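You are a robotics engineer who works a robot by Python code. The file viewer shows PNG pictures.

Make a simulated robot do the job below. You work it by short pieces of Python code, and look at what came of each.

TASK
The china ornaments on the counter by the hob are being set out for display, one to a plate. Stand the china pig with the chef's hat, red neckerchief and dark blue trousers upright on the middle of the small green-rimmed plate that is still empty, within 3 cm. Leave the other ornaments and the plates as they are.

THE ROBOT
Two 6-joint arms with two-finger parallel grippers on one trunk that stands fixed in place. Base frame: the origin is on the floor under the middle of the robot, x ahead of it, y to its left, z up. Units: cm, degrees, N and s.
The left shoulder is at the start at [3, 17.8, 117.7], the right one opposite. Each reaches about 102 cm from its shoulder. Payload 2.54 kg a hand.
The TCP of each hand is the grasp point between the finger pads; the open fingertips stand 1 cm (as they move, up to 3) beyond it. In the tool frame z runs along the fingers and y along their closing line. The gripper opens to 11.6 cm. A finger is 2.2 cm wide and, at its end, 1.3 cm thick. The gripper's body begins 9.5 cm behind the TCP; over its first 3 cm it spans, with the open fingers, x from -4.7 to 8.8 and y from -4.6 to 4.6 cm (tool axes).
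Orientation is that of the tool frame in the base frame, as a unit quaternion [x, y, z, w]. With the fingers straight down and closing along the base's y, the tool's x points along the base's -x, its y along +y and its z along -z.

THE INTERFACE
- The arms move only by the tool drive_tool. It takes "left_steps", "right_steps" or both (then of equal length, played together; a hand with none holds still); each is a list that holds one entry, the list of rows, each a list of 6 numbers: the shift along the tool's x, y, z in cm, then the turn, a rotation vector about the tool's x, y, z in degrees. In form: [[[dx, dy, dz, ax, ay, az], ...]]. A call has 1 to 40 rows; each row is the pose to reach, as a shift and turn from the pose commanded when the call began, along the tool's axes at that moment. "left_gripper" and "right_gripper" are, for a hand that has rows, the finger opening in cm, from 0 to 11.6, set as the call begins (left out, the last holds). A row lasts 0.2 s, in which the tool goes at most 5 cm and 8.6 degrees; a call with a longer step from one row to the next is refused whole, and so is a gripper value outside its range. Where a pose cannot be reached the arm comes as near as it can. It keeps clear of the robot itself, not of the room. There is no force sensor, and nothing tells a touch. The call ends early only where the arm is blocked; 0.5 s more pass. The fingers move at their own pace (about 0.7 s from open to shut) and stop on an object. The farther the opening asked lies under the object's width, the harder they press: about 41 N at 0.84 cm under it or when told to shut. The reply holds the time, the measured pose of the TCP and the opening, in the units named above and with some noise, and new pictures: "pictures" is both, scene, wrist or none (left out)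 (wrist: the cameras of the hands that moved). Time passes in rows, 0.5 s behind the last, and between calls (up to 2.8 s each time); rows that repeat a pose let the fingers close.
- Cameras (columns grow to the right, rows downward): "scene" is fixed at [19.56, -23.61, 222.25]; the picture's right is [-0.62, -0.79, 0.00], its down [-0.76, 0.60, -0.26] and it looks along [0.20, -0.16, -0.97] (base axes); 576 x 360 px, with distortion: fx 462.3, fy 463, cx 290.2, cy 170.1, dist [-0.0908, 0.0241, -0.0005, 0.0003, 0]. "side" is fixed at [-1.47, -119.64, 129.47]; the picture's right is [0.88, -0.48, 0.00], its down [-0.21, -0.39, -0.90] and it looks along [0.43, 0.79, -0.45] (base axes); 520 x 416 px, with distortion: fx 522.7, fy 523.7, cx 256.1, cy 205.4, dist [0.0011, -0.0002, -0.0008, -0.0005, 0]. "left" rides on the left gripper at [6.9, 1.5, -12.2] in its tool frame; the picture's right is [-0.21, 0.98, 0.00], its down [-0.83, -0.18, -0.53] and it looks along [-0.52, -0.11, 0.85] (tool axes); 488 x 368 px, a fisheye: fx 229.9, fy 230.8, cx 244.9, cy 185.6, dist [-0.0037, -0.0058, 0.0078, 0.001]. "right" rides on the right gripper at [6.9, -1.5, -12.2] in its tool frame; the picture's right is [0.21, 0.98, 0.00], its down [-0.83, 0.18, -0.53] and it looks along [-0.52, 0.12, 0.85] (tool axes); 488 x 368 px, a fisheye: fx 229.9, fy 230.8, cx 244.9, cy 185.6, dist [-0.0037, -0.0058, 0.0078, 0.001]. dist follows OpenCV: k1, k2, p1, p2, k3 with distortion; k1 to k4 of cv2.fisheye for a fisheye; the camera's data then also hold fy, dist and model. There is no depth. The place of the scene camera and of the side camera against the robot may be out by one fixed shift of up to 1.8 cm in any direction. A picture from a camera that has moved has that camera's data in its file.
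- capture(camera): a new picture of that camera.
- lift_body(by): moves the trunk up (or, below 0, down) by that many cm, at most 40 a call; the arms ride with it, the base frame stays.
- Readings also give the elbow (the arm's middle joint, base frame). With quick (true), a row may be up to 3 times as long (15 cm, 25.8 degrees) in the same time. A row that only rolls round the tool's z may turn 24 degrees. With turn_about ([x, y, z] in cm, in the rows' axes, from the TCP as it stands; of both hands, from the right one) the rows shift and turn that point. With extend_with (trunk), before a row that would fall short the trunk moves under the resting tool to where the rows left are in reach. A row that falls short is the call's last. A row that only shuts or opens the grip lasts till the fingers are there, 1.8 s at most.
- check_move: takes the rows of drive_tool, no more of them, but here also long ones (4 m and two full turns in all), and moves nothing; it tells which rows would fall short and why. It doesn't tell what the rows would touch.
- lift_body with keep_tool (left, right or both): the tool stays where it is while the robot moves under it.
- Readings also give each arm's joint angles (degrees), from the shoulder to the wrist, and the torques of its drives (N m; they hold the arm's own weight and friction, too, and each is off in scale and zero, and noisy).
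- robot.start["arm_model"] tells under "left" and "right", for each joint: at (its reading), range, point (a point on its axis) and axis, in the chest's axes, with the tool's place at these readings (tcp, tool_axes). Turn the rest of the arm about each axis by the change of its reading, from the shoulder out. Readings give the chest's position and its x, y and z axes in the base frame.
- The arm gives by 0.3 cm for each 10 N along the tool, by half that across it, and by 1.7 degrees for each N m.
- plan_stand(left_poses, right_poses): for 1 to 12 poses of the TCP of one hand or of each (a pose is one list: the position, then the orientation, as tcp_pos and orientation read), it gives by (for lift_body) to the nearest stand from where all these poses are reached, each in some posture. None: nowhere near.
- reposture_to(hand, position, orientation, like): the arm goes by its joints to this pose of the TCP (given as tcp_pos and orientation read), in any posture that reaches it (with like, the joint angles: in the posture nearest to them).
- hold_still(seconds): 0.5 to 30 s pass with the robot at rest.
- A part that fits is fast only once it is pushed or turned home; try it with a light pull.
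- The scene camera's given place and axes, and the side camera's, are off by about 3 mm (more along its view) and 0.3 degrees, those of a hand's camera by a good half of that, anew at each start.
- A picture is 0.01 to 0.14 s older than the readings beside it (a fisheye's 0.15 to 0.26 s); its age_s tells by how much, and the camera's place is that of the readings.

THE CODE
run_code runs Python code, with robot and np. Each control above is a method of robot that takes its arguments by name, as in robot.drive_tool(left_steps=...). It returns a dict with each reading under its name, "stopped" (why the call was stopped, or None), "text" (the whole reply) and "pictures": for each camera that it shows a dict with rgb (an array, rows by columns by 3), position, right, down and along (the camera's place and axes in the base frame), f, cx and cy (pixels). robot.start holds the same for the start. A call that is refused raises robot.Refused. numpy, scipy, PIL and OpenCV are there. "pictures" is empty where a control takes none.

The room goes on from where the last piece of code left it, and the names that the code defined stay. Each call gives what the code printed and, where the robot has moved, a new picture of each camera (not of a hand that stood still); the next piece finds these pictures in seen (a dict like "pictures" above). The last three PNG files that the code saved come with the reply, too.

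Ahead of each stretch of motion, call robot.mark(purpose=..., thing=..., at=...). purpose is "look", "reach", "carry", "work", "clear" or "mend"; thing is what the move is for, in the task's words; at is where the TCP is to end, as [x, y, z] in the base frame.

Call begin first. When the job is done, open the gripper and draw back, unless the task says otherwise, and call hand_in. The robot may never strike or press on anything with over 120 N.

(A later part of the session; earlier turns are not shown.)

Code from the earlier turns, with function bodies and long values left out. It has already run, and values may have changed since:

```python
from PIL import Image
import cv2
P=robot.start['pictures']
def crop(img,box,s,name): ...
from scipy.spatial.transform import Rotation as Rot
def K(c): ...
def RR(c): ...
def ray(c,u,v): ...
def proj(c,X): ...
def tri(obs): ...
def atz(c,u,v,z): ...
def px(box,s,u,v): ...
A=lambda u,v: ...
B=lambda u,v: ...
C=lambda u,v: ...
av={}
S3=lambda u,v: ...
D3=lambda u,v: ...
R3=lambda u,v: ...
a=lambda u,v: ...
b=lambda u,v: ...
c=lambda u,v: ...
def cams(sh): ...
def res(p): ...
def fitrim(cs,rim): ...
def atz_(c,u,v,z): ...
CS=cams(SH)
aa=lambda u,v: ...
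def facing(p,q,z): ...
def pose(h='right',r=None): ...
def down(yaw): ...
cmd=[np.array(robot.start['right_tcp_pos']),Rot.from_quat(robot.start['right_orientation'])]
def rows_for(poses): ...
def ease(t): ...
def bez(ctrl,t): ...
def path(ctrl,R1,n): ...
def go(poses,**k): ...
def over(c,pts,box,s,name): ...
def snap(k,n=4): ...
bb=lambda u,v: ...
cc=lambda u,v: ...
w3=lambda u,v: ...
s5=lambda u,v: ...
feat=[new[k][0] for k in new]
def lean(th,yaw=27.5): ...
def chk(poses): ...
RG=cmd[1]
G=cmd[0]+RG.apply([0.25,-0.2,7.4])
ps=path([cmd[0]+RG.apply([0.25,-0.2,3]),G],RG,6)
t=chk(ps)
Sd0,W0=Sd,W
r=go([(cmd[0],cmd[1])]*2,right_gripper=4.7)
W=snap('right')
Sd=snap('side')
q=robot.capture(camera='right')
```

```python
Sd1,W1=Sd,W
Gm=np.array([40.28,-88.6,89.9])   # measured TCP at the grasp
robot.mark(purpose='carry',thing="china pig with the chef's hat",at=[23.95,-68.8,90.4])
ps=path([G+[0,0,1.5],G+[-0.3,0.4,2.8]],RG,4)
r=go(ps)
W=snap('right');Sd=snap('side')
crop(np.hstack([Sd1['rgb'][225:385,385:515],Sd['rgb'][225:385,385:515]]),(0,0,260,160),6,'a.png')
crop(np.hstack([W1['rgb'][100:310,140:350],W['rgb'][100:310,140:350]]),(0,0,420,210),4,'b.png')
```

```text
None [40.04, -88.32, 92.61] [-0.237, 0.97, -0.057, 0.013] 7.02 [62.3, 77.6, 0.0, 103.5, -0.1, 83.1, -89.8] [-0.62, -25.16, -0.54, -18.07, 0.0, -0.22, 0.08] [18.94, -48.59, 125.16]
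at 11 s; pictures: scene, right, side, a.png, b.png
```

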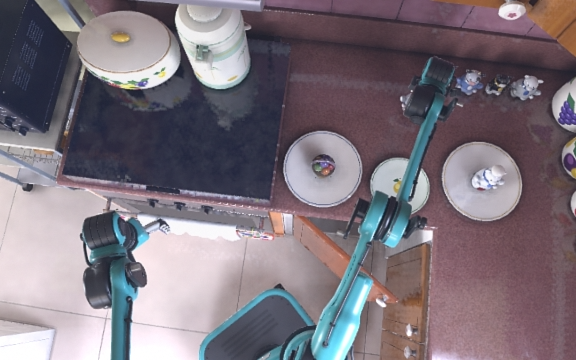

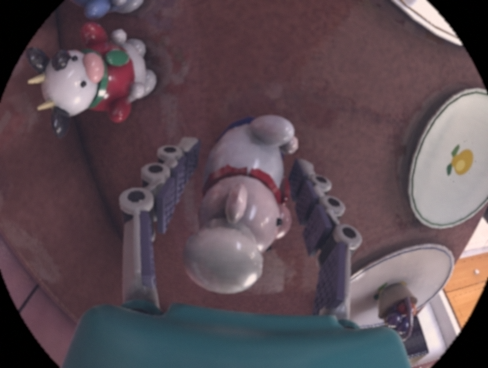

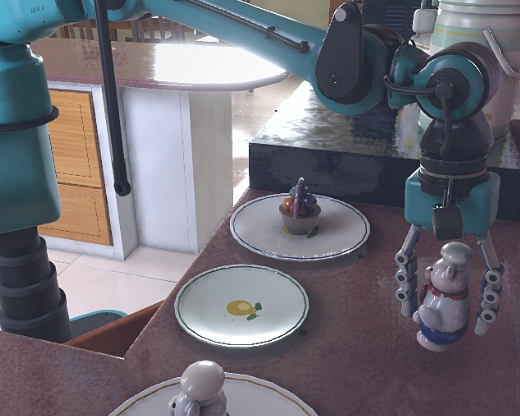

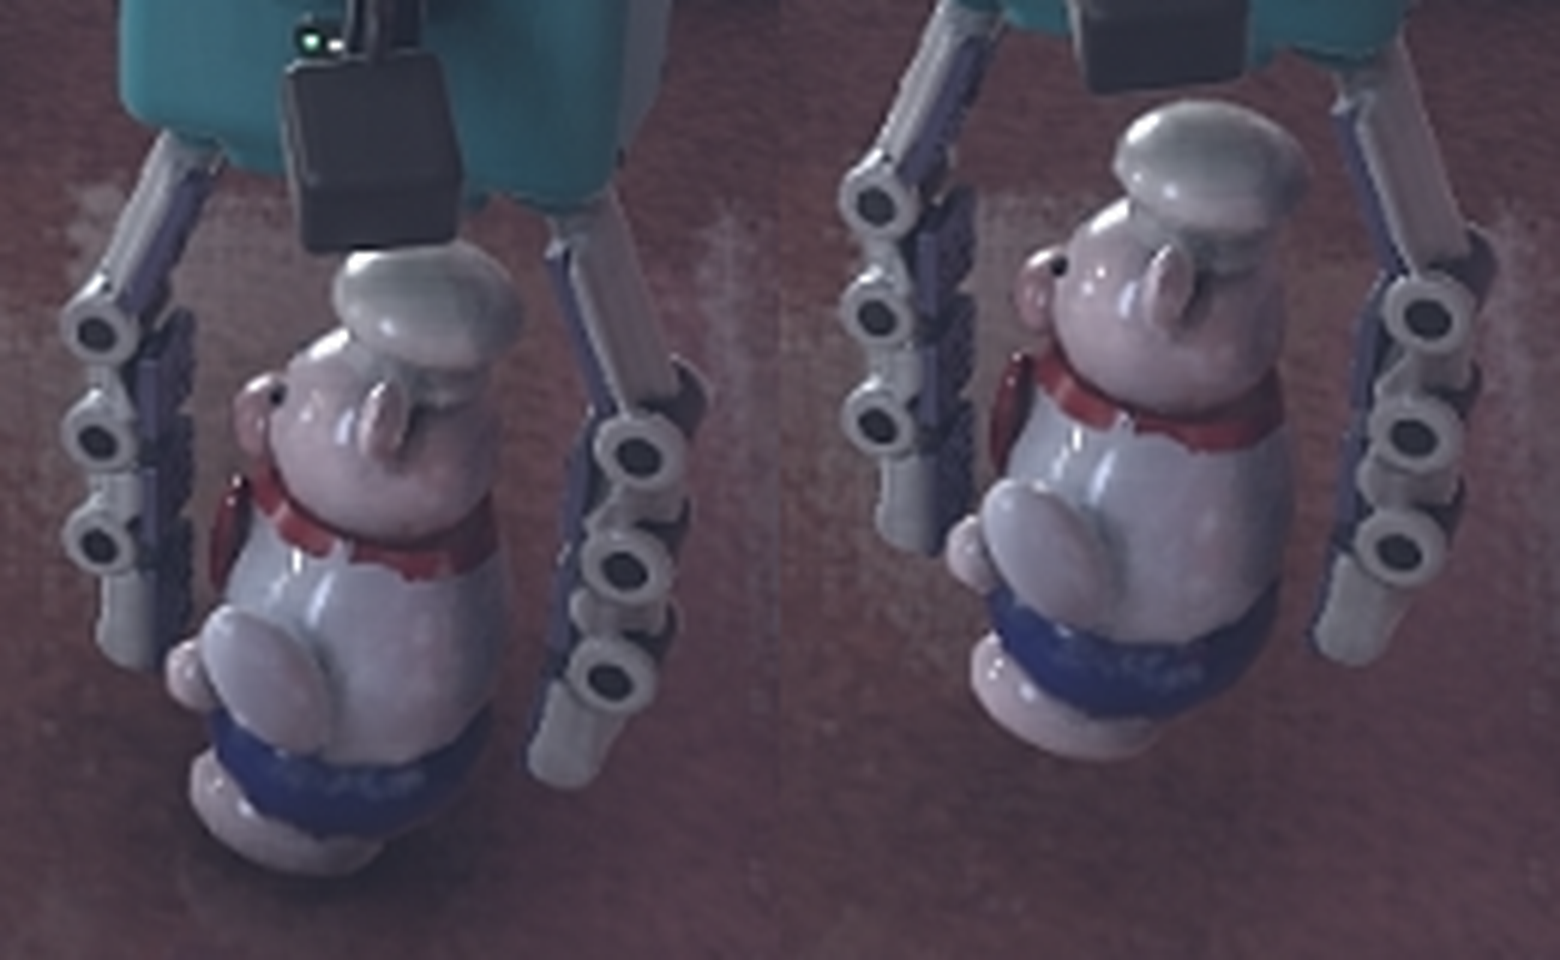

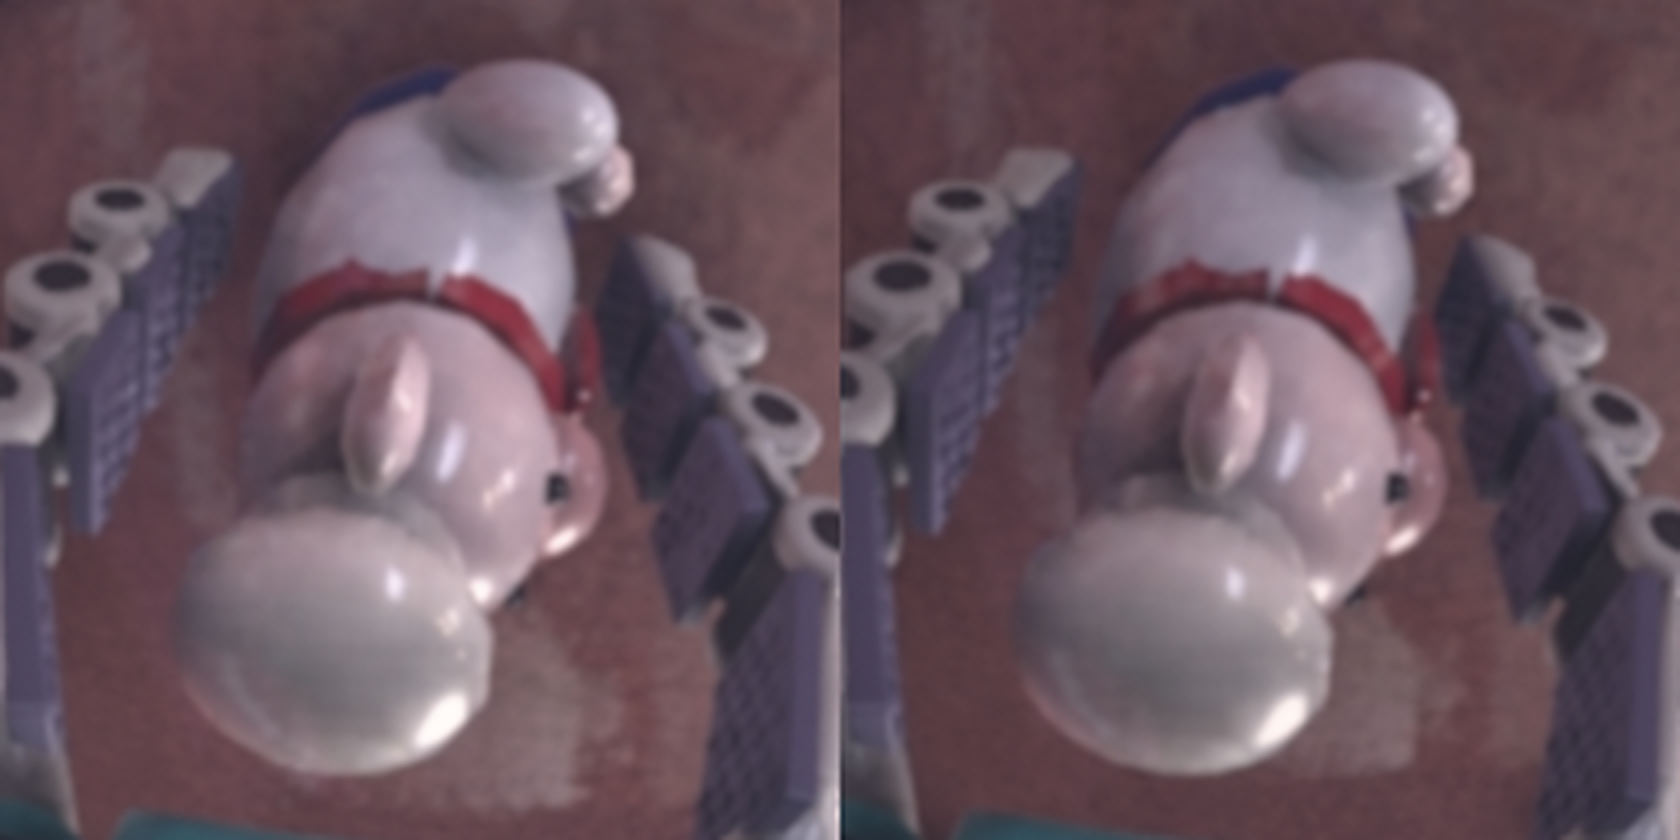

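```python
from scipy.ndimage import gaussian_filter as gf
W2,Sd2=W,Sd
def ortho(c,x0,x1,y0,y1,z,st=0.1):
    xs,ys=np.meshgrid(np.arange(x0,x1,st),np.arange(y0,y1,st))
    p=proj(c,np.c_[xs.ravel(),ys.ravel(),np.full(xs.size,z)]).astype(np.float32)
    return cv2.remap(c['rgb'],p[:,0].reshape(xs.shape),p[:,1].reshape(xs.shape),cv2.INTER_CUBIC)
Sd_s=dict(CS['side']);Sd_s['rgb']=av['side'];Sc_s=dict(CS['scene']);Sc_s['rgb']=av['scene'];Ws=dict(P['right']);Ws['rgb']=av['right']
def hp(im):
    im=im.astype(float);g=gf(im,(2,2,0))-gf(im,(15,15,0));return g/np.sqrt((g**2).mean())
for nm,box in dict(lemon=(20,28,-73,-65),c1=(42,52,-78,-68),c2=(26,34,-92,-84),c3=(30,38,-80,-72)).items():
    for n2,(c1,c2) in dict(side_scene=(Sd_s,Sc_s),side_W2=(Sd_s,W2),side_Ws=(Sd_s,Ws),Ws_W2=(Ws,W2),scene_W2=(Sc_s,W2)).items():
        zs=np.arange(83,87,0.1);sc=[(hp(ortho(c1,*box,z))*hp(ortho(c2,*box,z))).mean() for z in zs]
        print(nm,n2,zs[np.argmax(sc)].round(1),round(max(sc),2),end=' | ')
    print()
Image.fromarray(np.vstack([np.hstack([ortho(c,10,60,-100,-55,84.5) for c in cs]) for cs in((Sd_s,Sc_s),(Ws,W2))])).save('a.png')
T=np.array([24.05,-68.65,92.3])
ps=path([[39,-87,96],[27,-72,96],[T[0],T[1],95.5],T],RG,13)
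print(chk(ps));print(np.array([p for p,_ in ps]).round(1))
```

```text
lemon side_scene 85.0 0.89 | lemon side_W2 84.9 0.89 | lemon side_Ws 85.0 0.95 | lemon Ws_W2 84.8 0.99 | lemon scene_W2 84.7 0.95 | 
c1 side_scene 84.5 0.05 | c1 side_W2 83.4 0.12 | c1 side_Ws 83.2 0.12 | c1 Ws_W2 84.1 0.29 | c1 scene_W2 84.2 0.14 | 
c2 side_scene 86.9 0.01 | c2 side_W2 86.0 0.81 | c2 side_Ws 83.2 0.0 | c2 Ws_W2 86.9 -0.02 | c2 scene_W2 86.9 -0.02 | 
c3 side_scene 85.2 0.4 | c3 side_W2 85.8 0.53 | c3 side_Ws 86.9 0.3 | c3 Ws_W2 86.0 0.19 | c3 scene_W2 85.7 0.7 | 
every row is in reach
[[ 39.9 -88.   93. ]
 [ 39.2 -87.2  93.7]
 [ 38.1 -85.8  94.3]
 [ 36.5 -83.9  94.8]
 [ 34.8 -81.7  95.1]
 [ 32.8 -79.3  95.4]
 [ 30.9 -76.9  95.4]
 [ 28.9 -74.5  95.4]
 [ 27.1 -72.3  95.2]
 [ 25.6 -70.5  94.7]
 [ 24.5 -69.2  93.8]
 [ 24.1 -68.7  92.8]
 [ 24.  -68.6  92.3]]
at 11 s; pictures: scene, side, a.png
```

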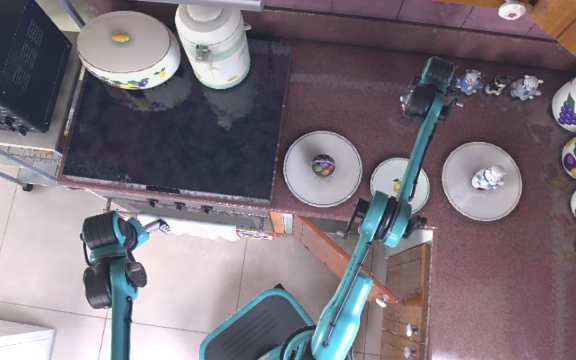

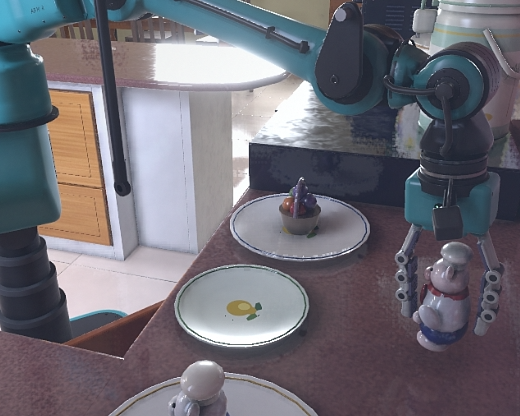

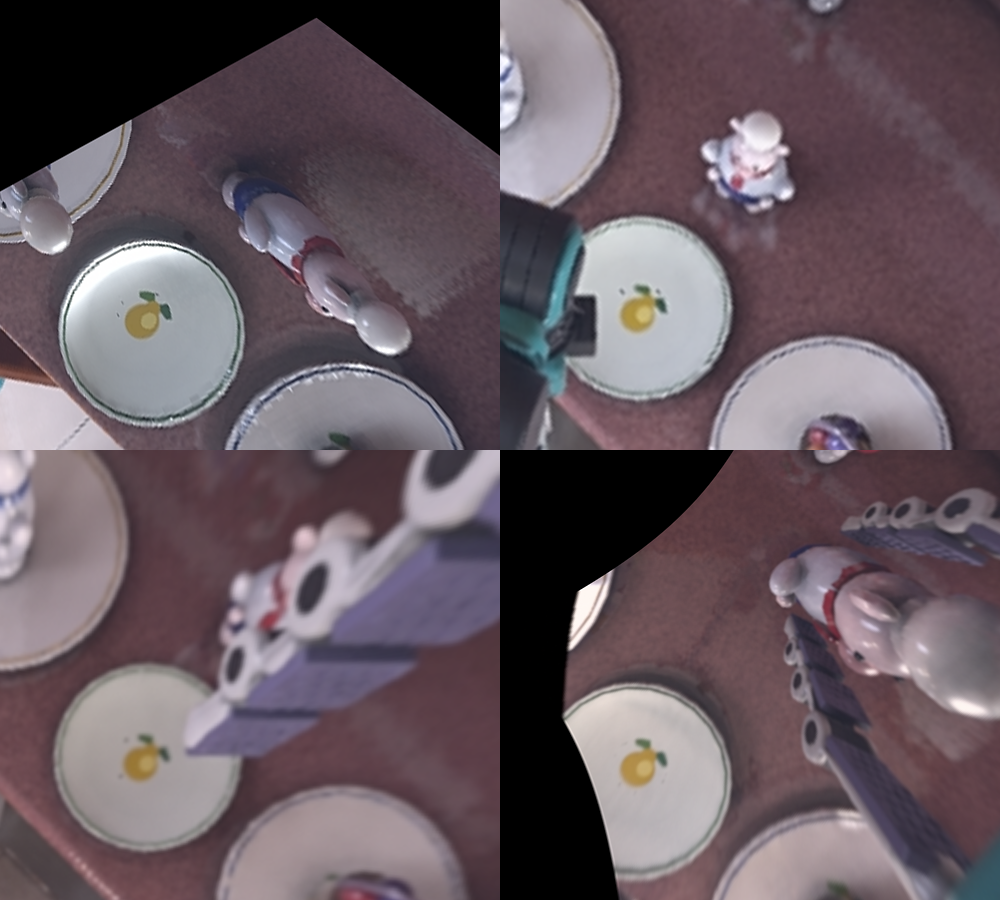

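```python
robot.mark(purpose='carry',thing="china pig with the chef's hat",at=[24.05,-68.65,90.6])
r=go(ps)
W=snap('right');Sd=snap('side');Sc=snap('scene')
crop(Sd['rgb'],(160,180,330,360),6,'a.png')
crop(W['rgb'],(100,40,400,310),3,'b.png')
print(r['text'])
```

```text
None [23.99, -68.84, 92.38] [-0.237, 0.97, -0.057, 0.013] 7.02 [67.9, 41.7, 0.0, 145.7, 0.6, 83.2, -95.5] [-0.24, -16.32, -0.47, -12.51, 0.03, -0.12, 0.06] [11.97, -39.34, 144.09]
clock: 14.4
left_tcp_pos: [50.38, -2.44, 109.71]
left_orientation: [0.0, 1.0, 0.001, -0.001]
left_grip_width: 11.61
left_joint angles: [-22.9, 21.2, 0.0, 119.5, 0.0, 90.0, 23.0]
left_joint torques: [0.01, -12.93, 0.23, -12.58, -0.29, 0.24, 0.0]
left_elbow: [14.7, 12.97, 150.68]
right_tcp_pos: [23.99, -68.84, 92.38]
right_orientation: [-0.237, 0.97, -0.057, 0.013]
right_grip_width: 7.02
right_joint angles: [67.9, 41.7, 0.0, 145.7, 0.6, 83.2, -95.5]
right_joint torques: [-0.24, -16.32, -0.47, -12.51, 0.03, -0.12, 0.06]
right_elbow: [11.97, -39.34, 144.09]
right joints allow a turn about the tool's z of: [260.0, -70.0]
trunk travel left (down, up): [-22.5, 31.5]
chest position: [0.27, -0.19, 117.45]
chest axes: [[1.0, 0.0, -0.0022], [0.0, 1.0, 0.0022], [0.0022, -0.0022, 1.0]]
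at 14 s; pictures: scene, right, side, a.png, b.png
```

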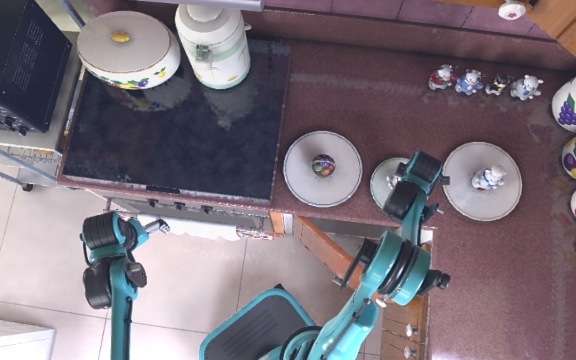

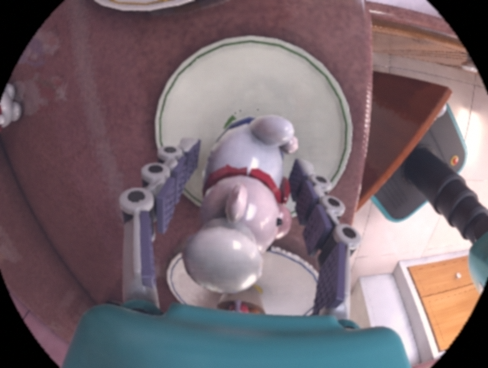

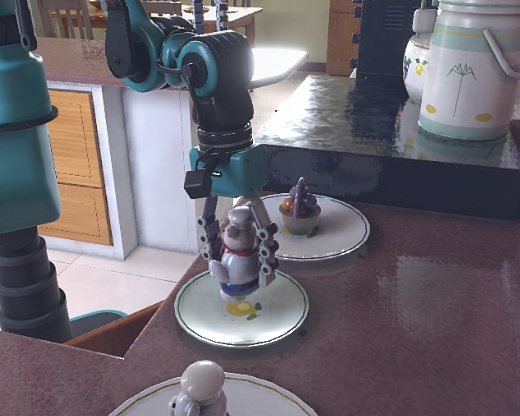

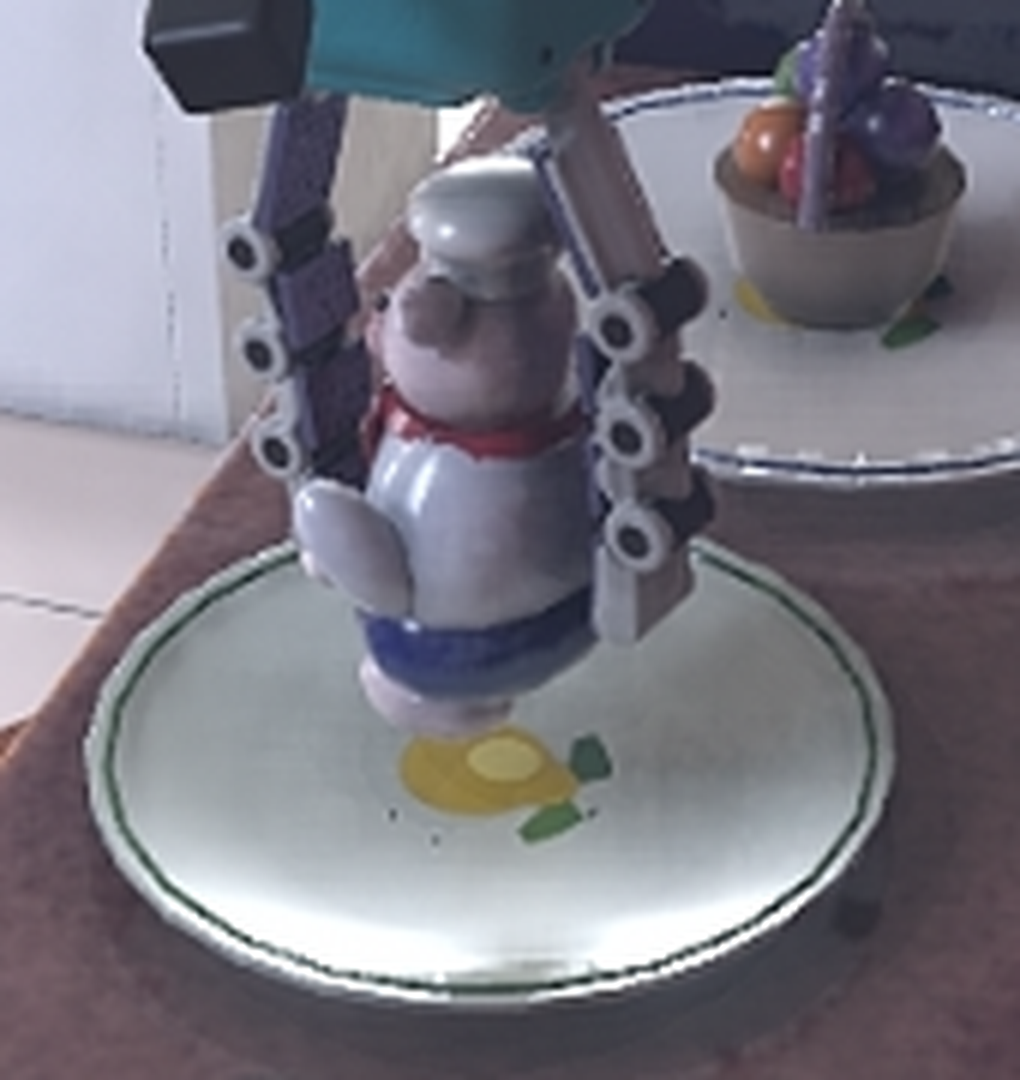

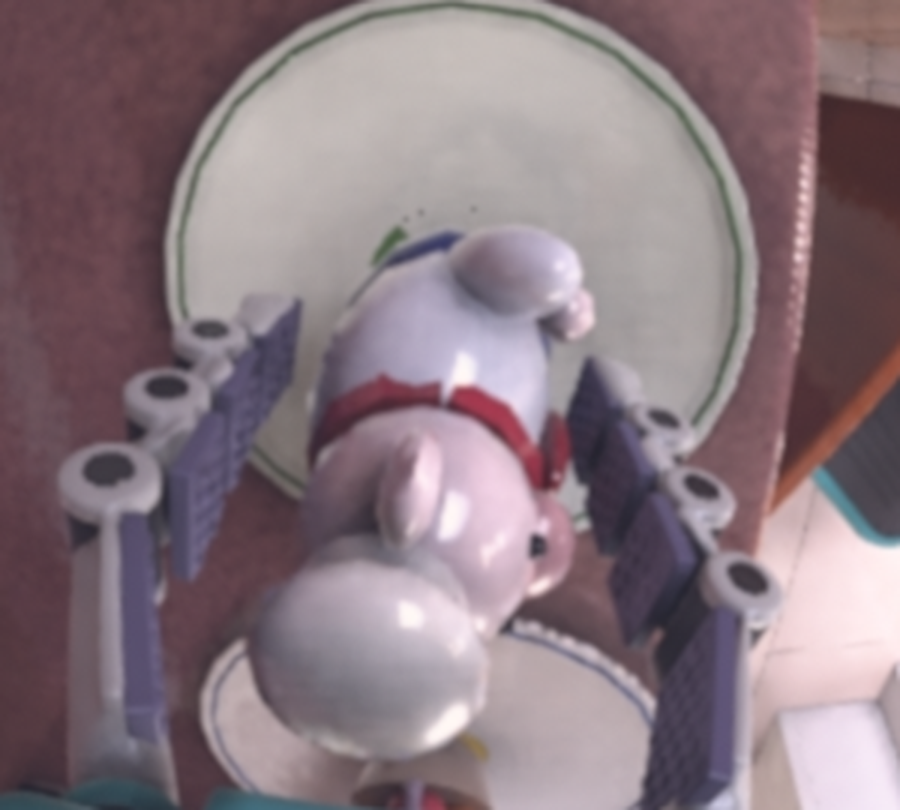

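```python
W3,Sd3,r3=W,Sd,r
T2=np.array([24.05,-68.55,90.4])
ps=path([T2+[0,0,1],T2],RG,5)
r=go(ps)
W=snap('right');Sd=snap('side')
crop(np.hstack([Sd3['rgb'][195:350,180:305],Sd['rgb'][195:350,180:305]]),(0,0,250,155),6,'a.png')
crop(np.hstack([W3['rgb'][90:300,140:350],W['rgb'][90:300,140:350]]),(0,0,420,210),4,'b.png')
print(r['text'])
```

```text
None [24.0, -68.76, 90.55] [-0.237, 0.97, -0.057, 0.013] 7.02 [68.0, 44.0, 0.0, 148.3, 0.6, 83.1, -95.5] [0.18, -16.66, -0.51, -11.63, 0.06, -0.02, 0.02] [12.41, -40.61, 142.88]
clock: 15.8
left_tcp_pos: [50.38, -2.43, 109.71]
left_orientation: [0.0, 1.0, 0.001, -0.001]
left_grip_width: 11.61
left_joint angles: [-22.9, 21.2, 0.0, 119.5, 0.0, 90.0, 23.0]
left_joint torques: [0.0, -12.8, 0.26, -12.61, -0.28, 0.28, 0.01]
left_elbow: [14.7, 12.97, 150.68]
right_tcp_pos: [24.0, -68.76, 90.55]
right_orientation: [-0.237, 0.97, -0.057, 0.013]
right_grip_width: 7.02
right_joint angles: [68.0, 44.0, 0.0, 148.3, 0.6, 83.1, -95.5]
right_joint torques: [0.18, -16.66, -0.51, -11.63, 0.06, -0.02, 0.02]
right_elbow: [12.41, -40.61, 142.88]
right joints allow a turn about the tool's z of: [260.0, -70.0]
trunk travel left (down, up): [-22.5, 31.5]
chest position: [0.28, -0.19, 117.45]
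chest axes: [[1.0, 0.0, -0.0022], [0.0, 1.0, 0.0022], [0.0022, -0.0022, 1.0]]
at 16 s; pictures: scene, right, side, a.png, b.png
```

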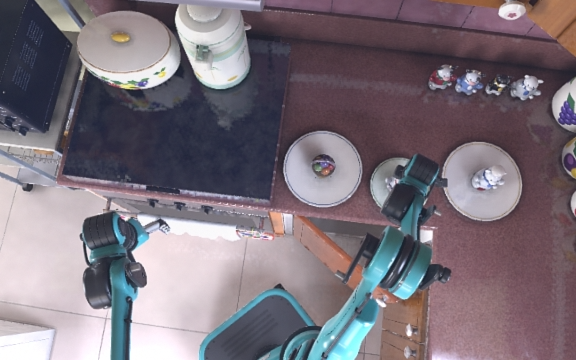

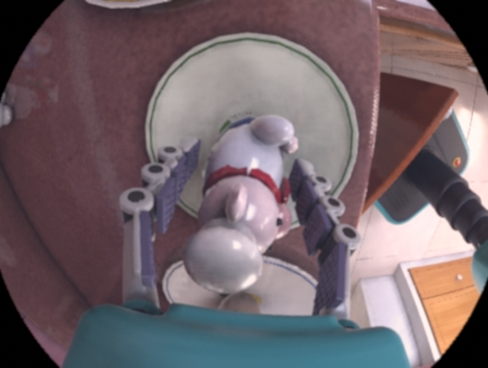

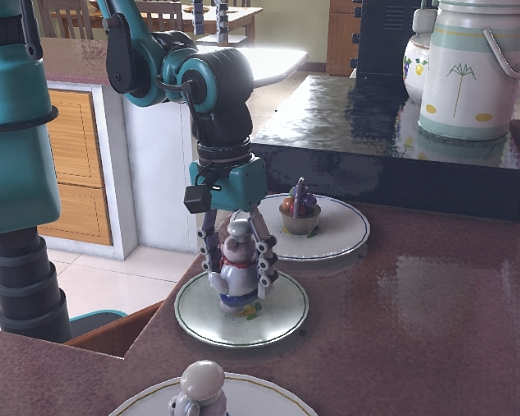

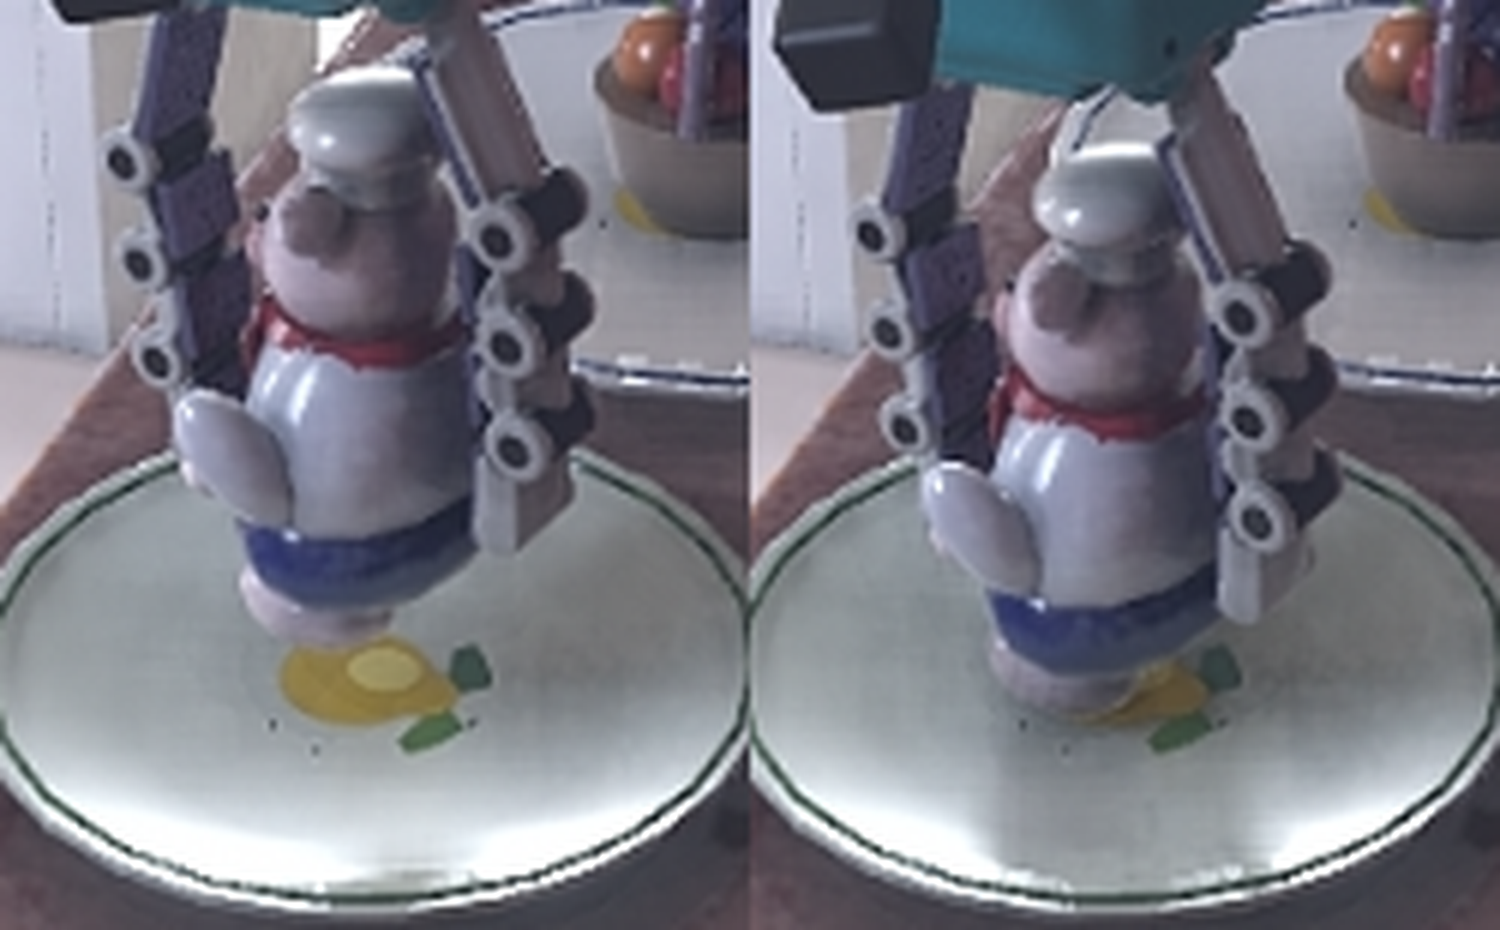

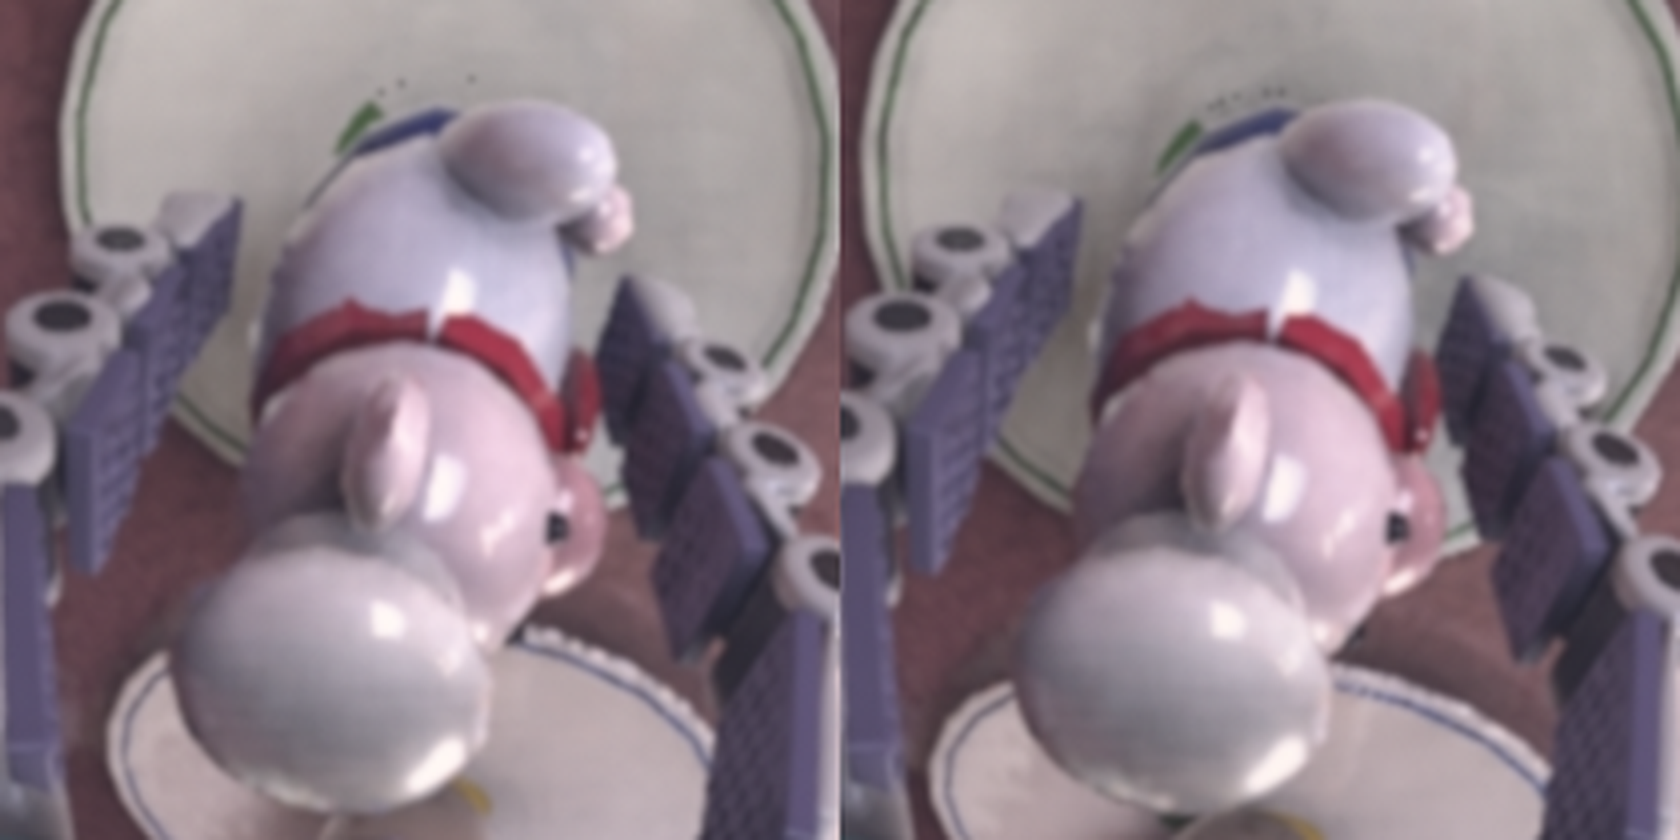

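```python
W4,Sd4,r4=W,Sd,r
T3=T2+[0,0,-0.4]
r=go([(T2+[0,0,-0.25],RG),(T3,RG)])
W=snap('right');Sd=snap('side')
crop(np.hstack([Sd4['rgb'][195:350,180:305],Sd['rgb'][195:350,180:305]]),(0,0,250,155),6,'a.png')
crop(np.hstack([W4['rgb'][90:300,140:350],W['rgb'][90:300,140:350]]),(0,0,420,210),4,'b.png')
```

```text
None [24.0, -68.75, 90.53] [-0.237, 0.97, -0.055, 0.012] 7.02 [67.9, 44.3, 0.0, 148.2, 0.6, 83.4, -95.5] [-0.29, -14.82, -0.57, -8.51, 0.22, 0.36, 0.03] [12.26, -40.67, 142.89]
at 16 s; pictures: scene, side, a.png, b.png
```

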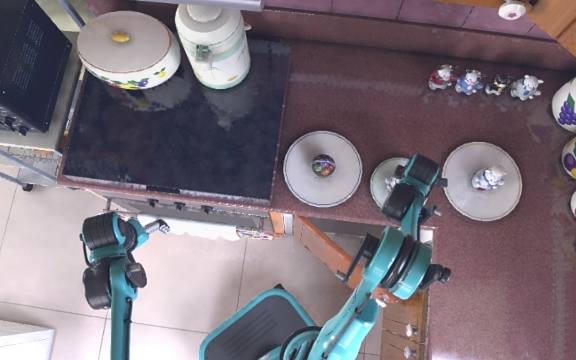

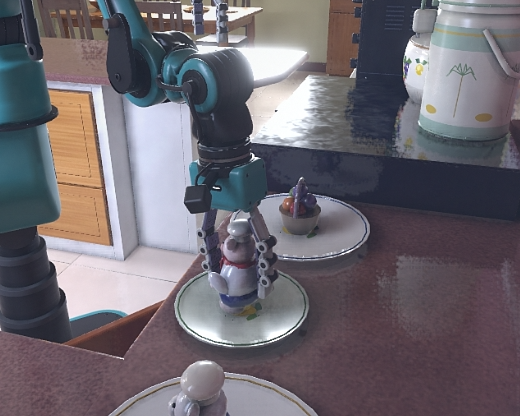

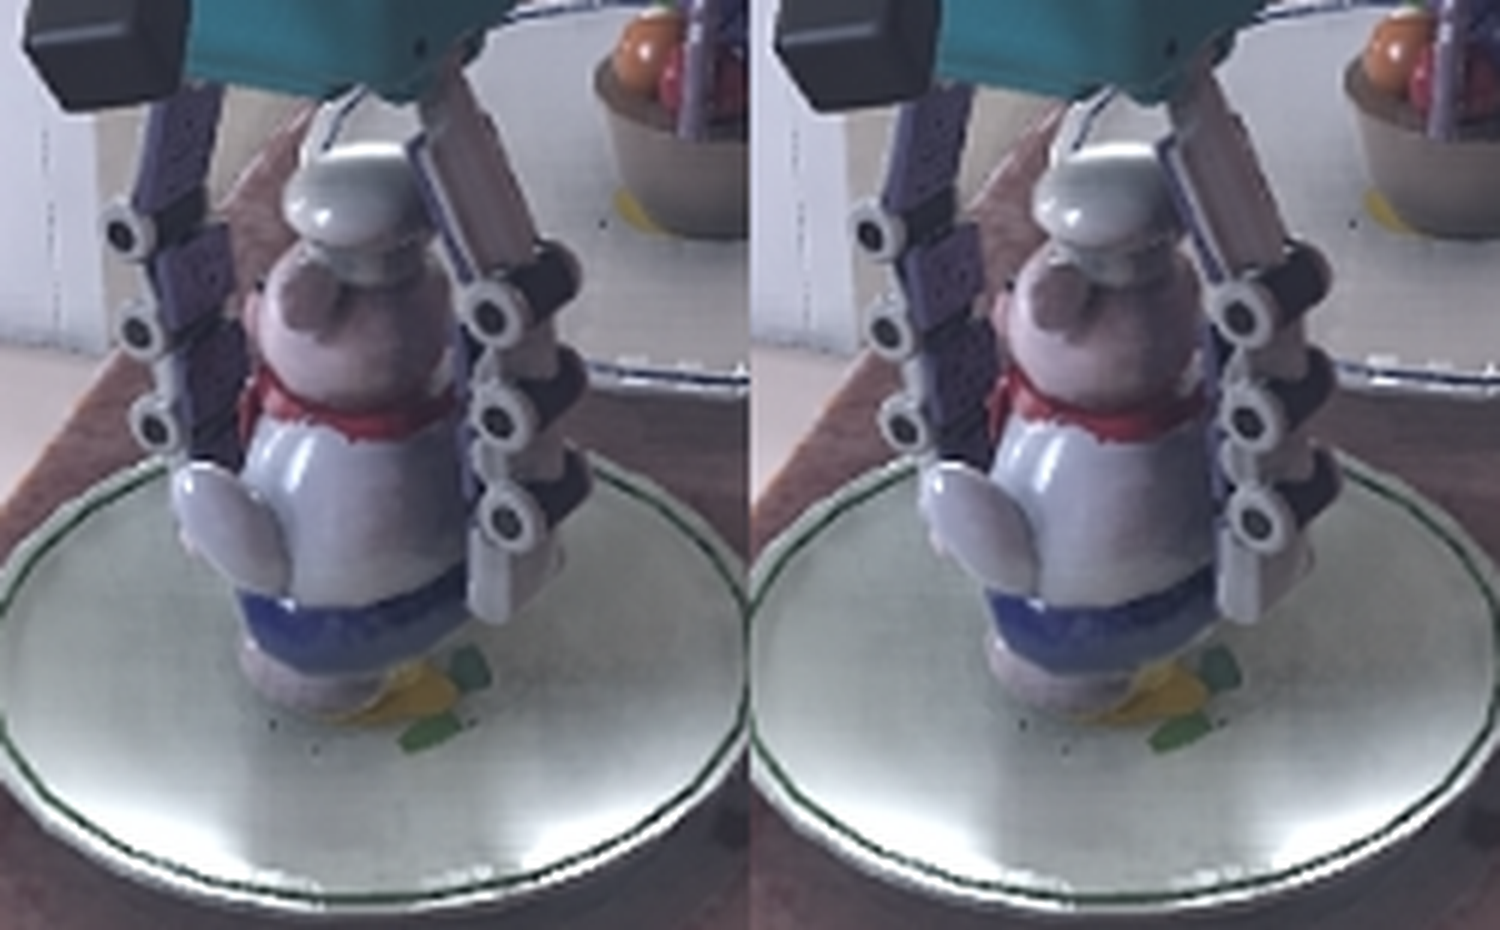

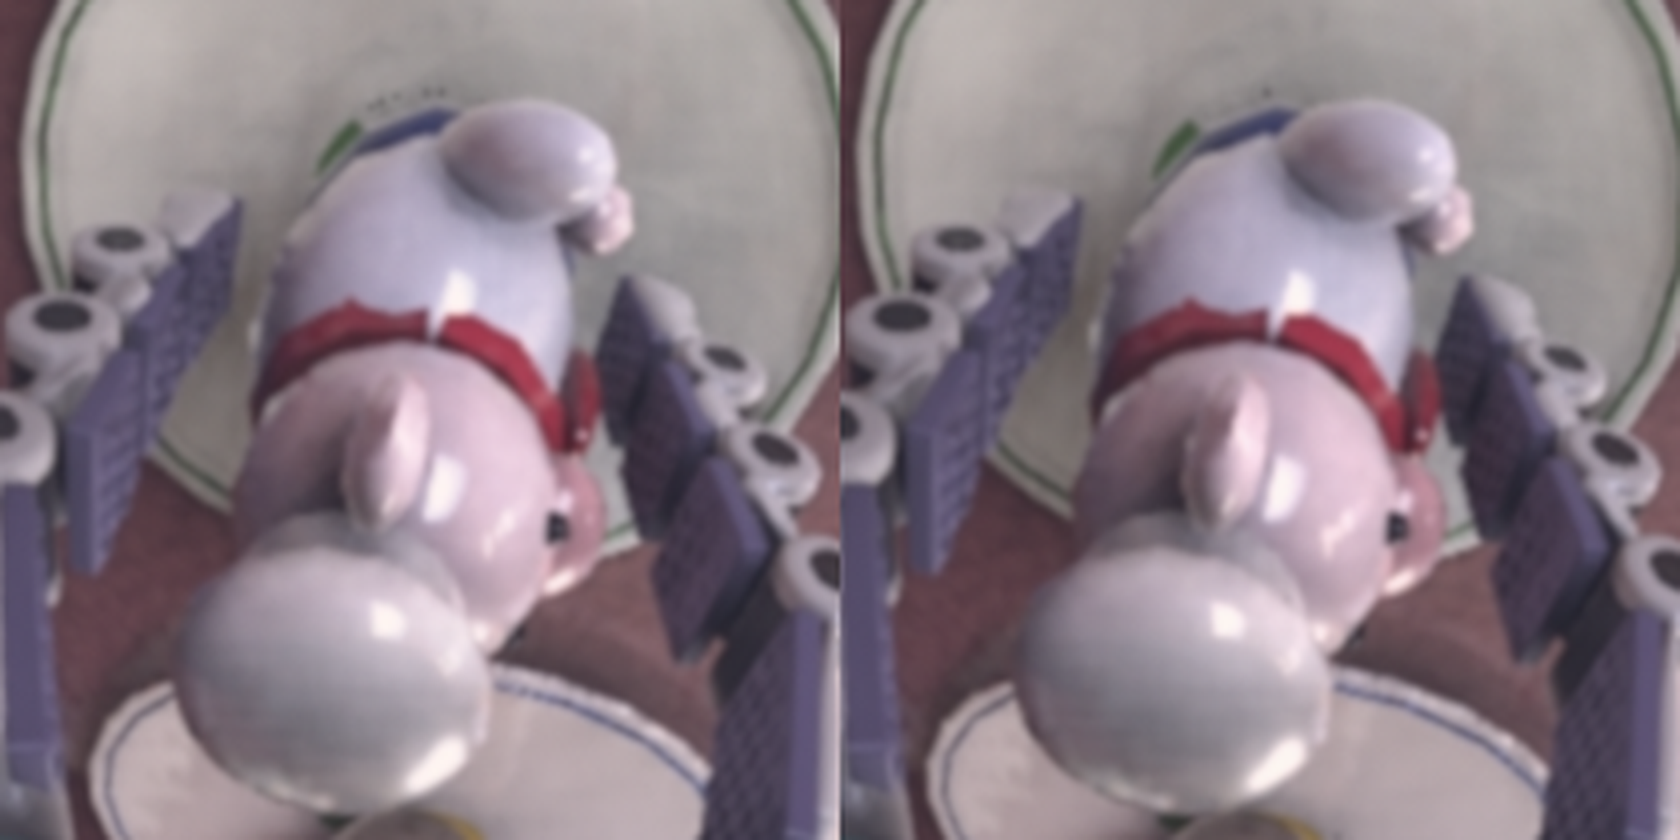

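```python
zt=RG.apply([0,0,1])
E=np.array([21.0,-63.0,110.0])
robot.mark(purpose='clear',thing="china pig with the chef's hat",at=E.tolist())
r=go([(cmd[0],cmd[1])],right_gripper=10.6)
if r['right_grip_width']>10:
    ps=path([cmd[0]-10*zt,cmd[0]-17*zt,E],RG,10)
    t=chk(ps);print(t,np.array([p for p,_ in ps]).round(1))
    if t.startswith('every'): r=go(ps)
W=snap('right');Sd=snap('side');Sc=snap('scene')
crop(Sd['rgb'],(160,180,330,360),6,'a.png')
crop(W['rgb'],(80,40,380,290),4,'b.png')
```

```text
None [23.95, -68.57, 90.16] [-0.238, 0.97, -0.058, 0.015] 10.62 [68.0, 44.6, 0.0, 148.9, 0.8, 83.0, -95.5] [-0.83, -16.19, -0.41, -11.2, 0.0, -0.12, 0.09] [12.26, -41.1, 142.63]
every row is in reach [[ 24.  -68.5  90.6]
 [ 23.9 -68.3  92.2]
 [ 23.8 -68.   94.6]
 [ 23.6 -67.7  97.5]
 [ 23.3 -67.2 100.6]
 [ 23.  -66.5 103.7]
 [ 22.4 -65.5 106.4]
 [ 21.8 -64.4 108.5]
 [ 21.2 -63.4 109.6]
 [ 21.  -63.  110. ]]
None [20.94, -63.09, 110.04] [-0.238, 0.97, -0.058, 0.015] 10.62 [69.0, 12.8, 0.0, 122.3, 0.9, 83.0, -96.6] [-0.11, -11.73, -0.59, -16.35, 0.05, -0.07, 0.04] [5.7, -24.92, 152.17]
at 20 s; pictures: scene, right, side, a.png, b.png
```

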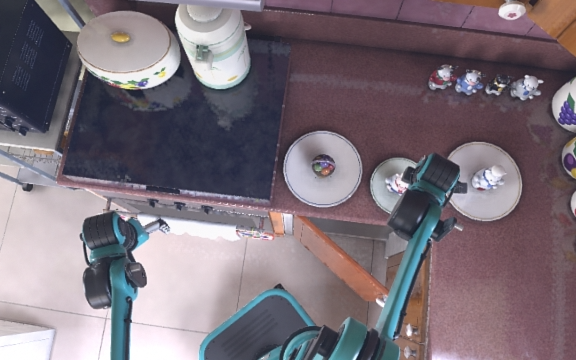

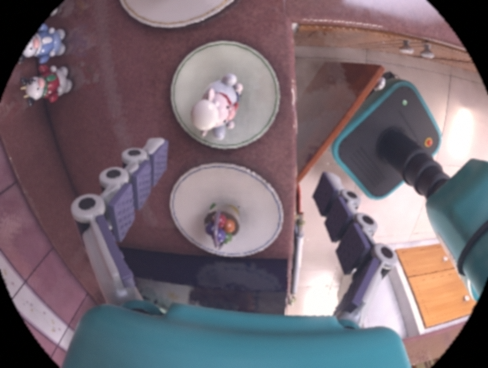

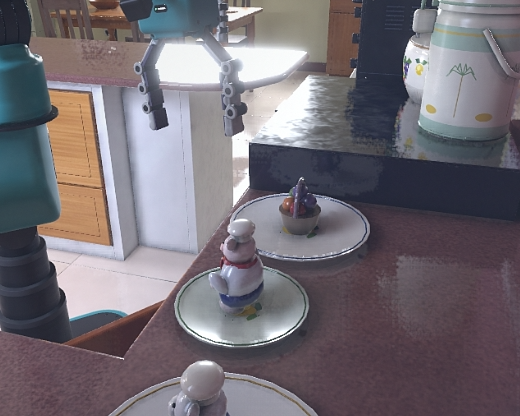

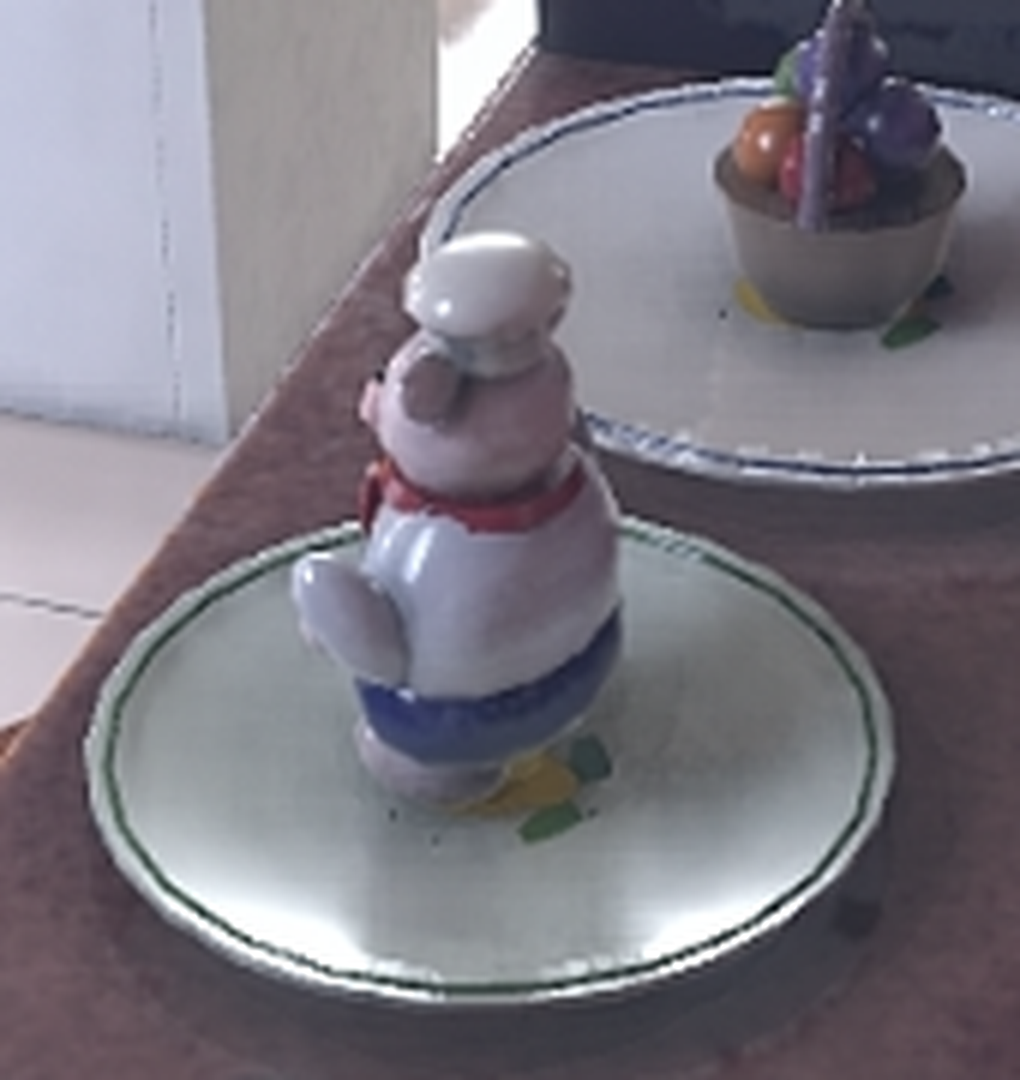

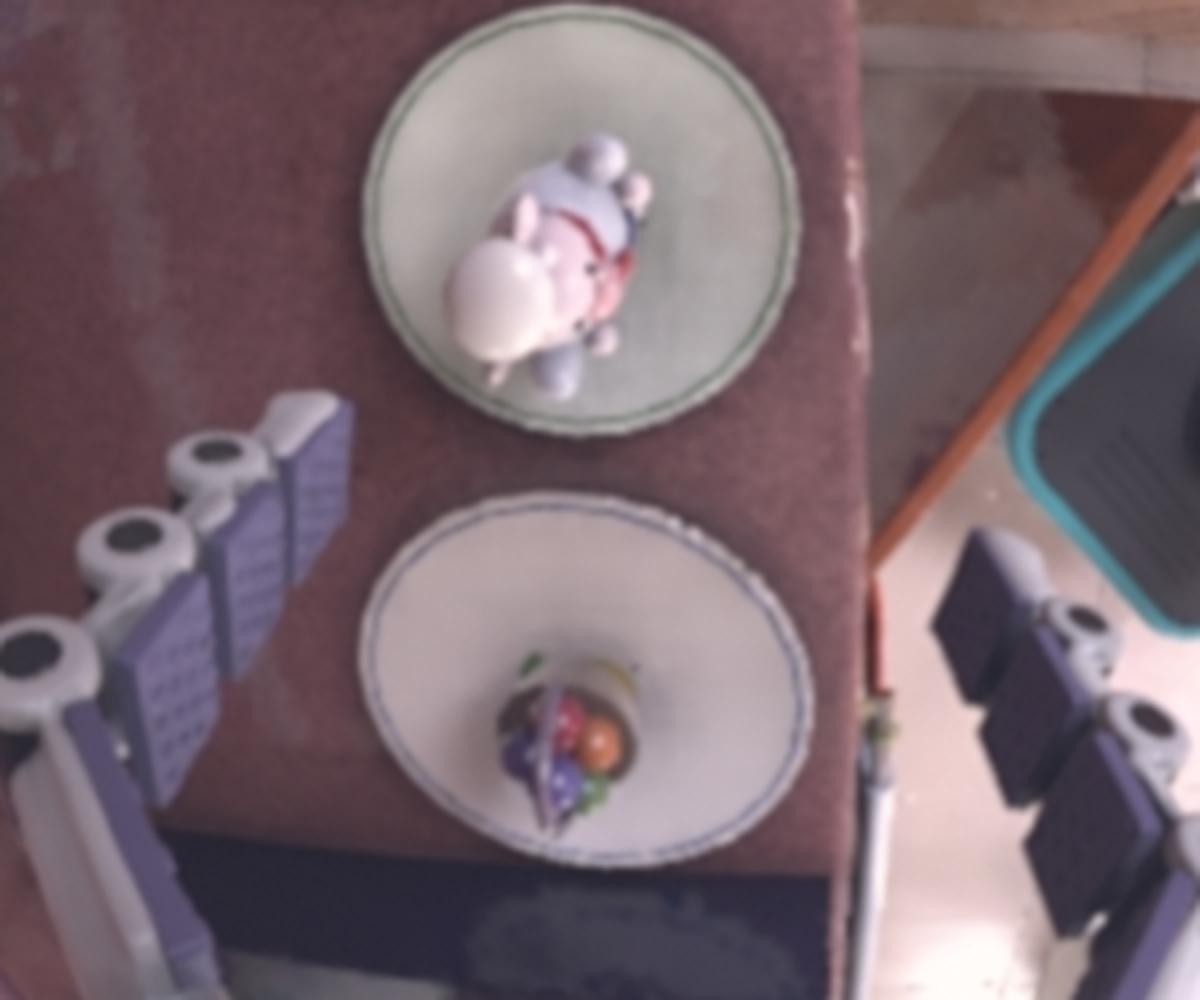

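```python
hat=tri([(Sd,*px((160,180),6,487,287)),(W,*px((80,40),4,500,299))]);print(hat,'offset',np.hypot(*(hat[0][:2]-[24.04,-68.61])).round(2))
crop(np.vstack([av['scene'][40:240,260:576],Sc['rgb'][40:240,260:576]]),(0,0,316,400),3,'a.png')
```

```text
(array([ 24.33, -68.21,  96.91]), [0.13, 0.13]) offset 0.49
at 20 s; pictures: a.png
```

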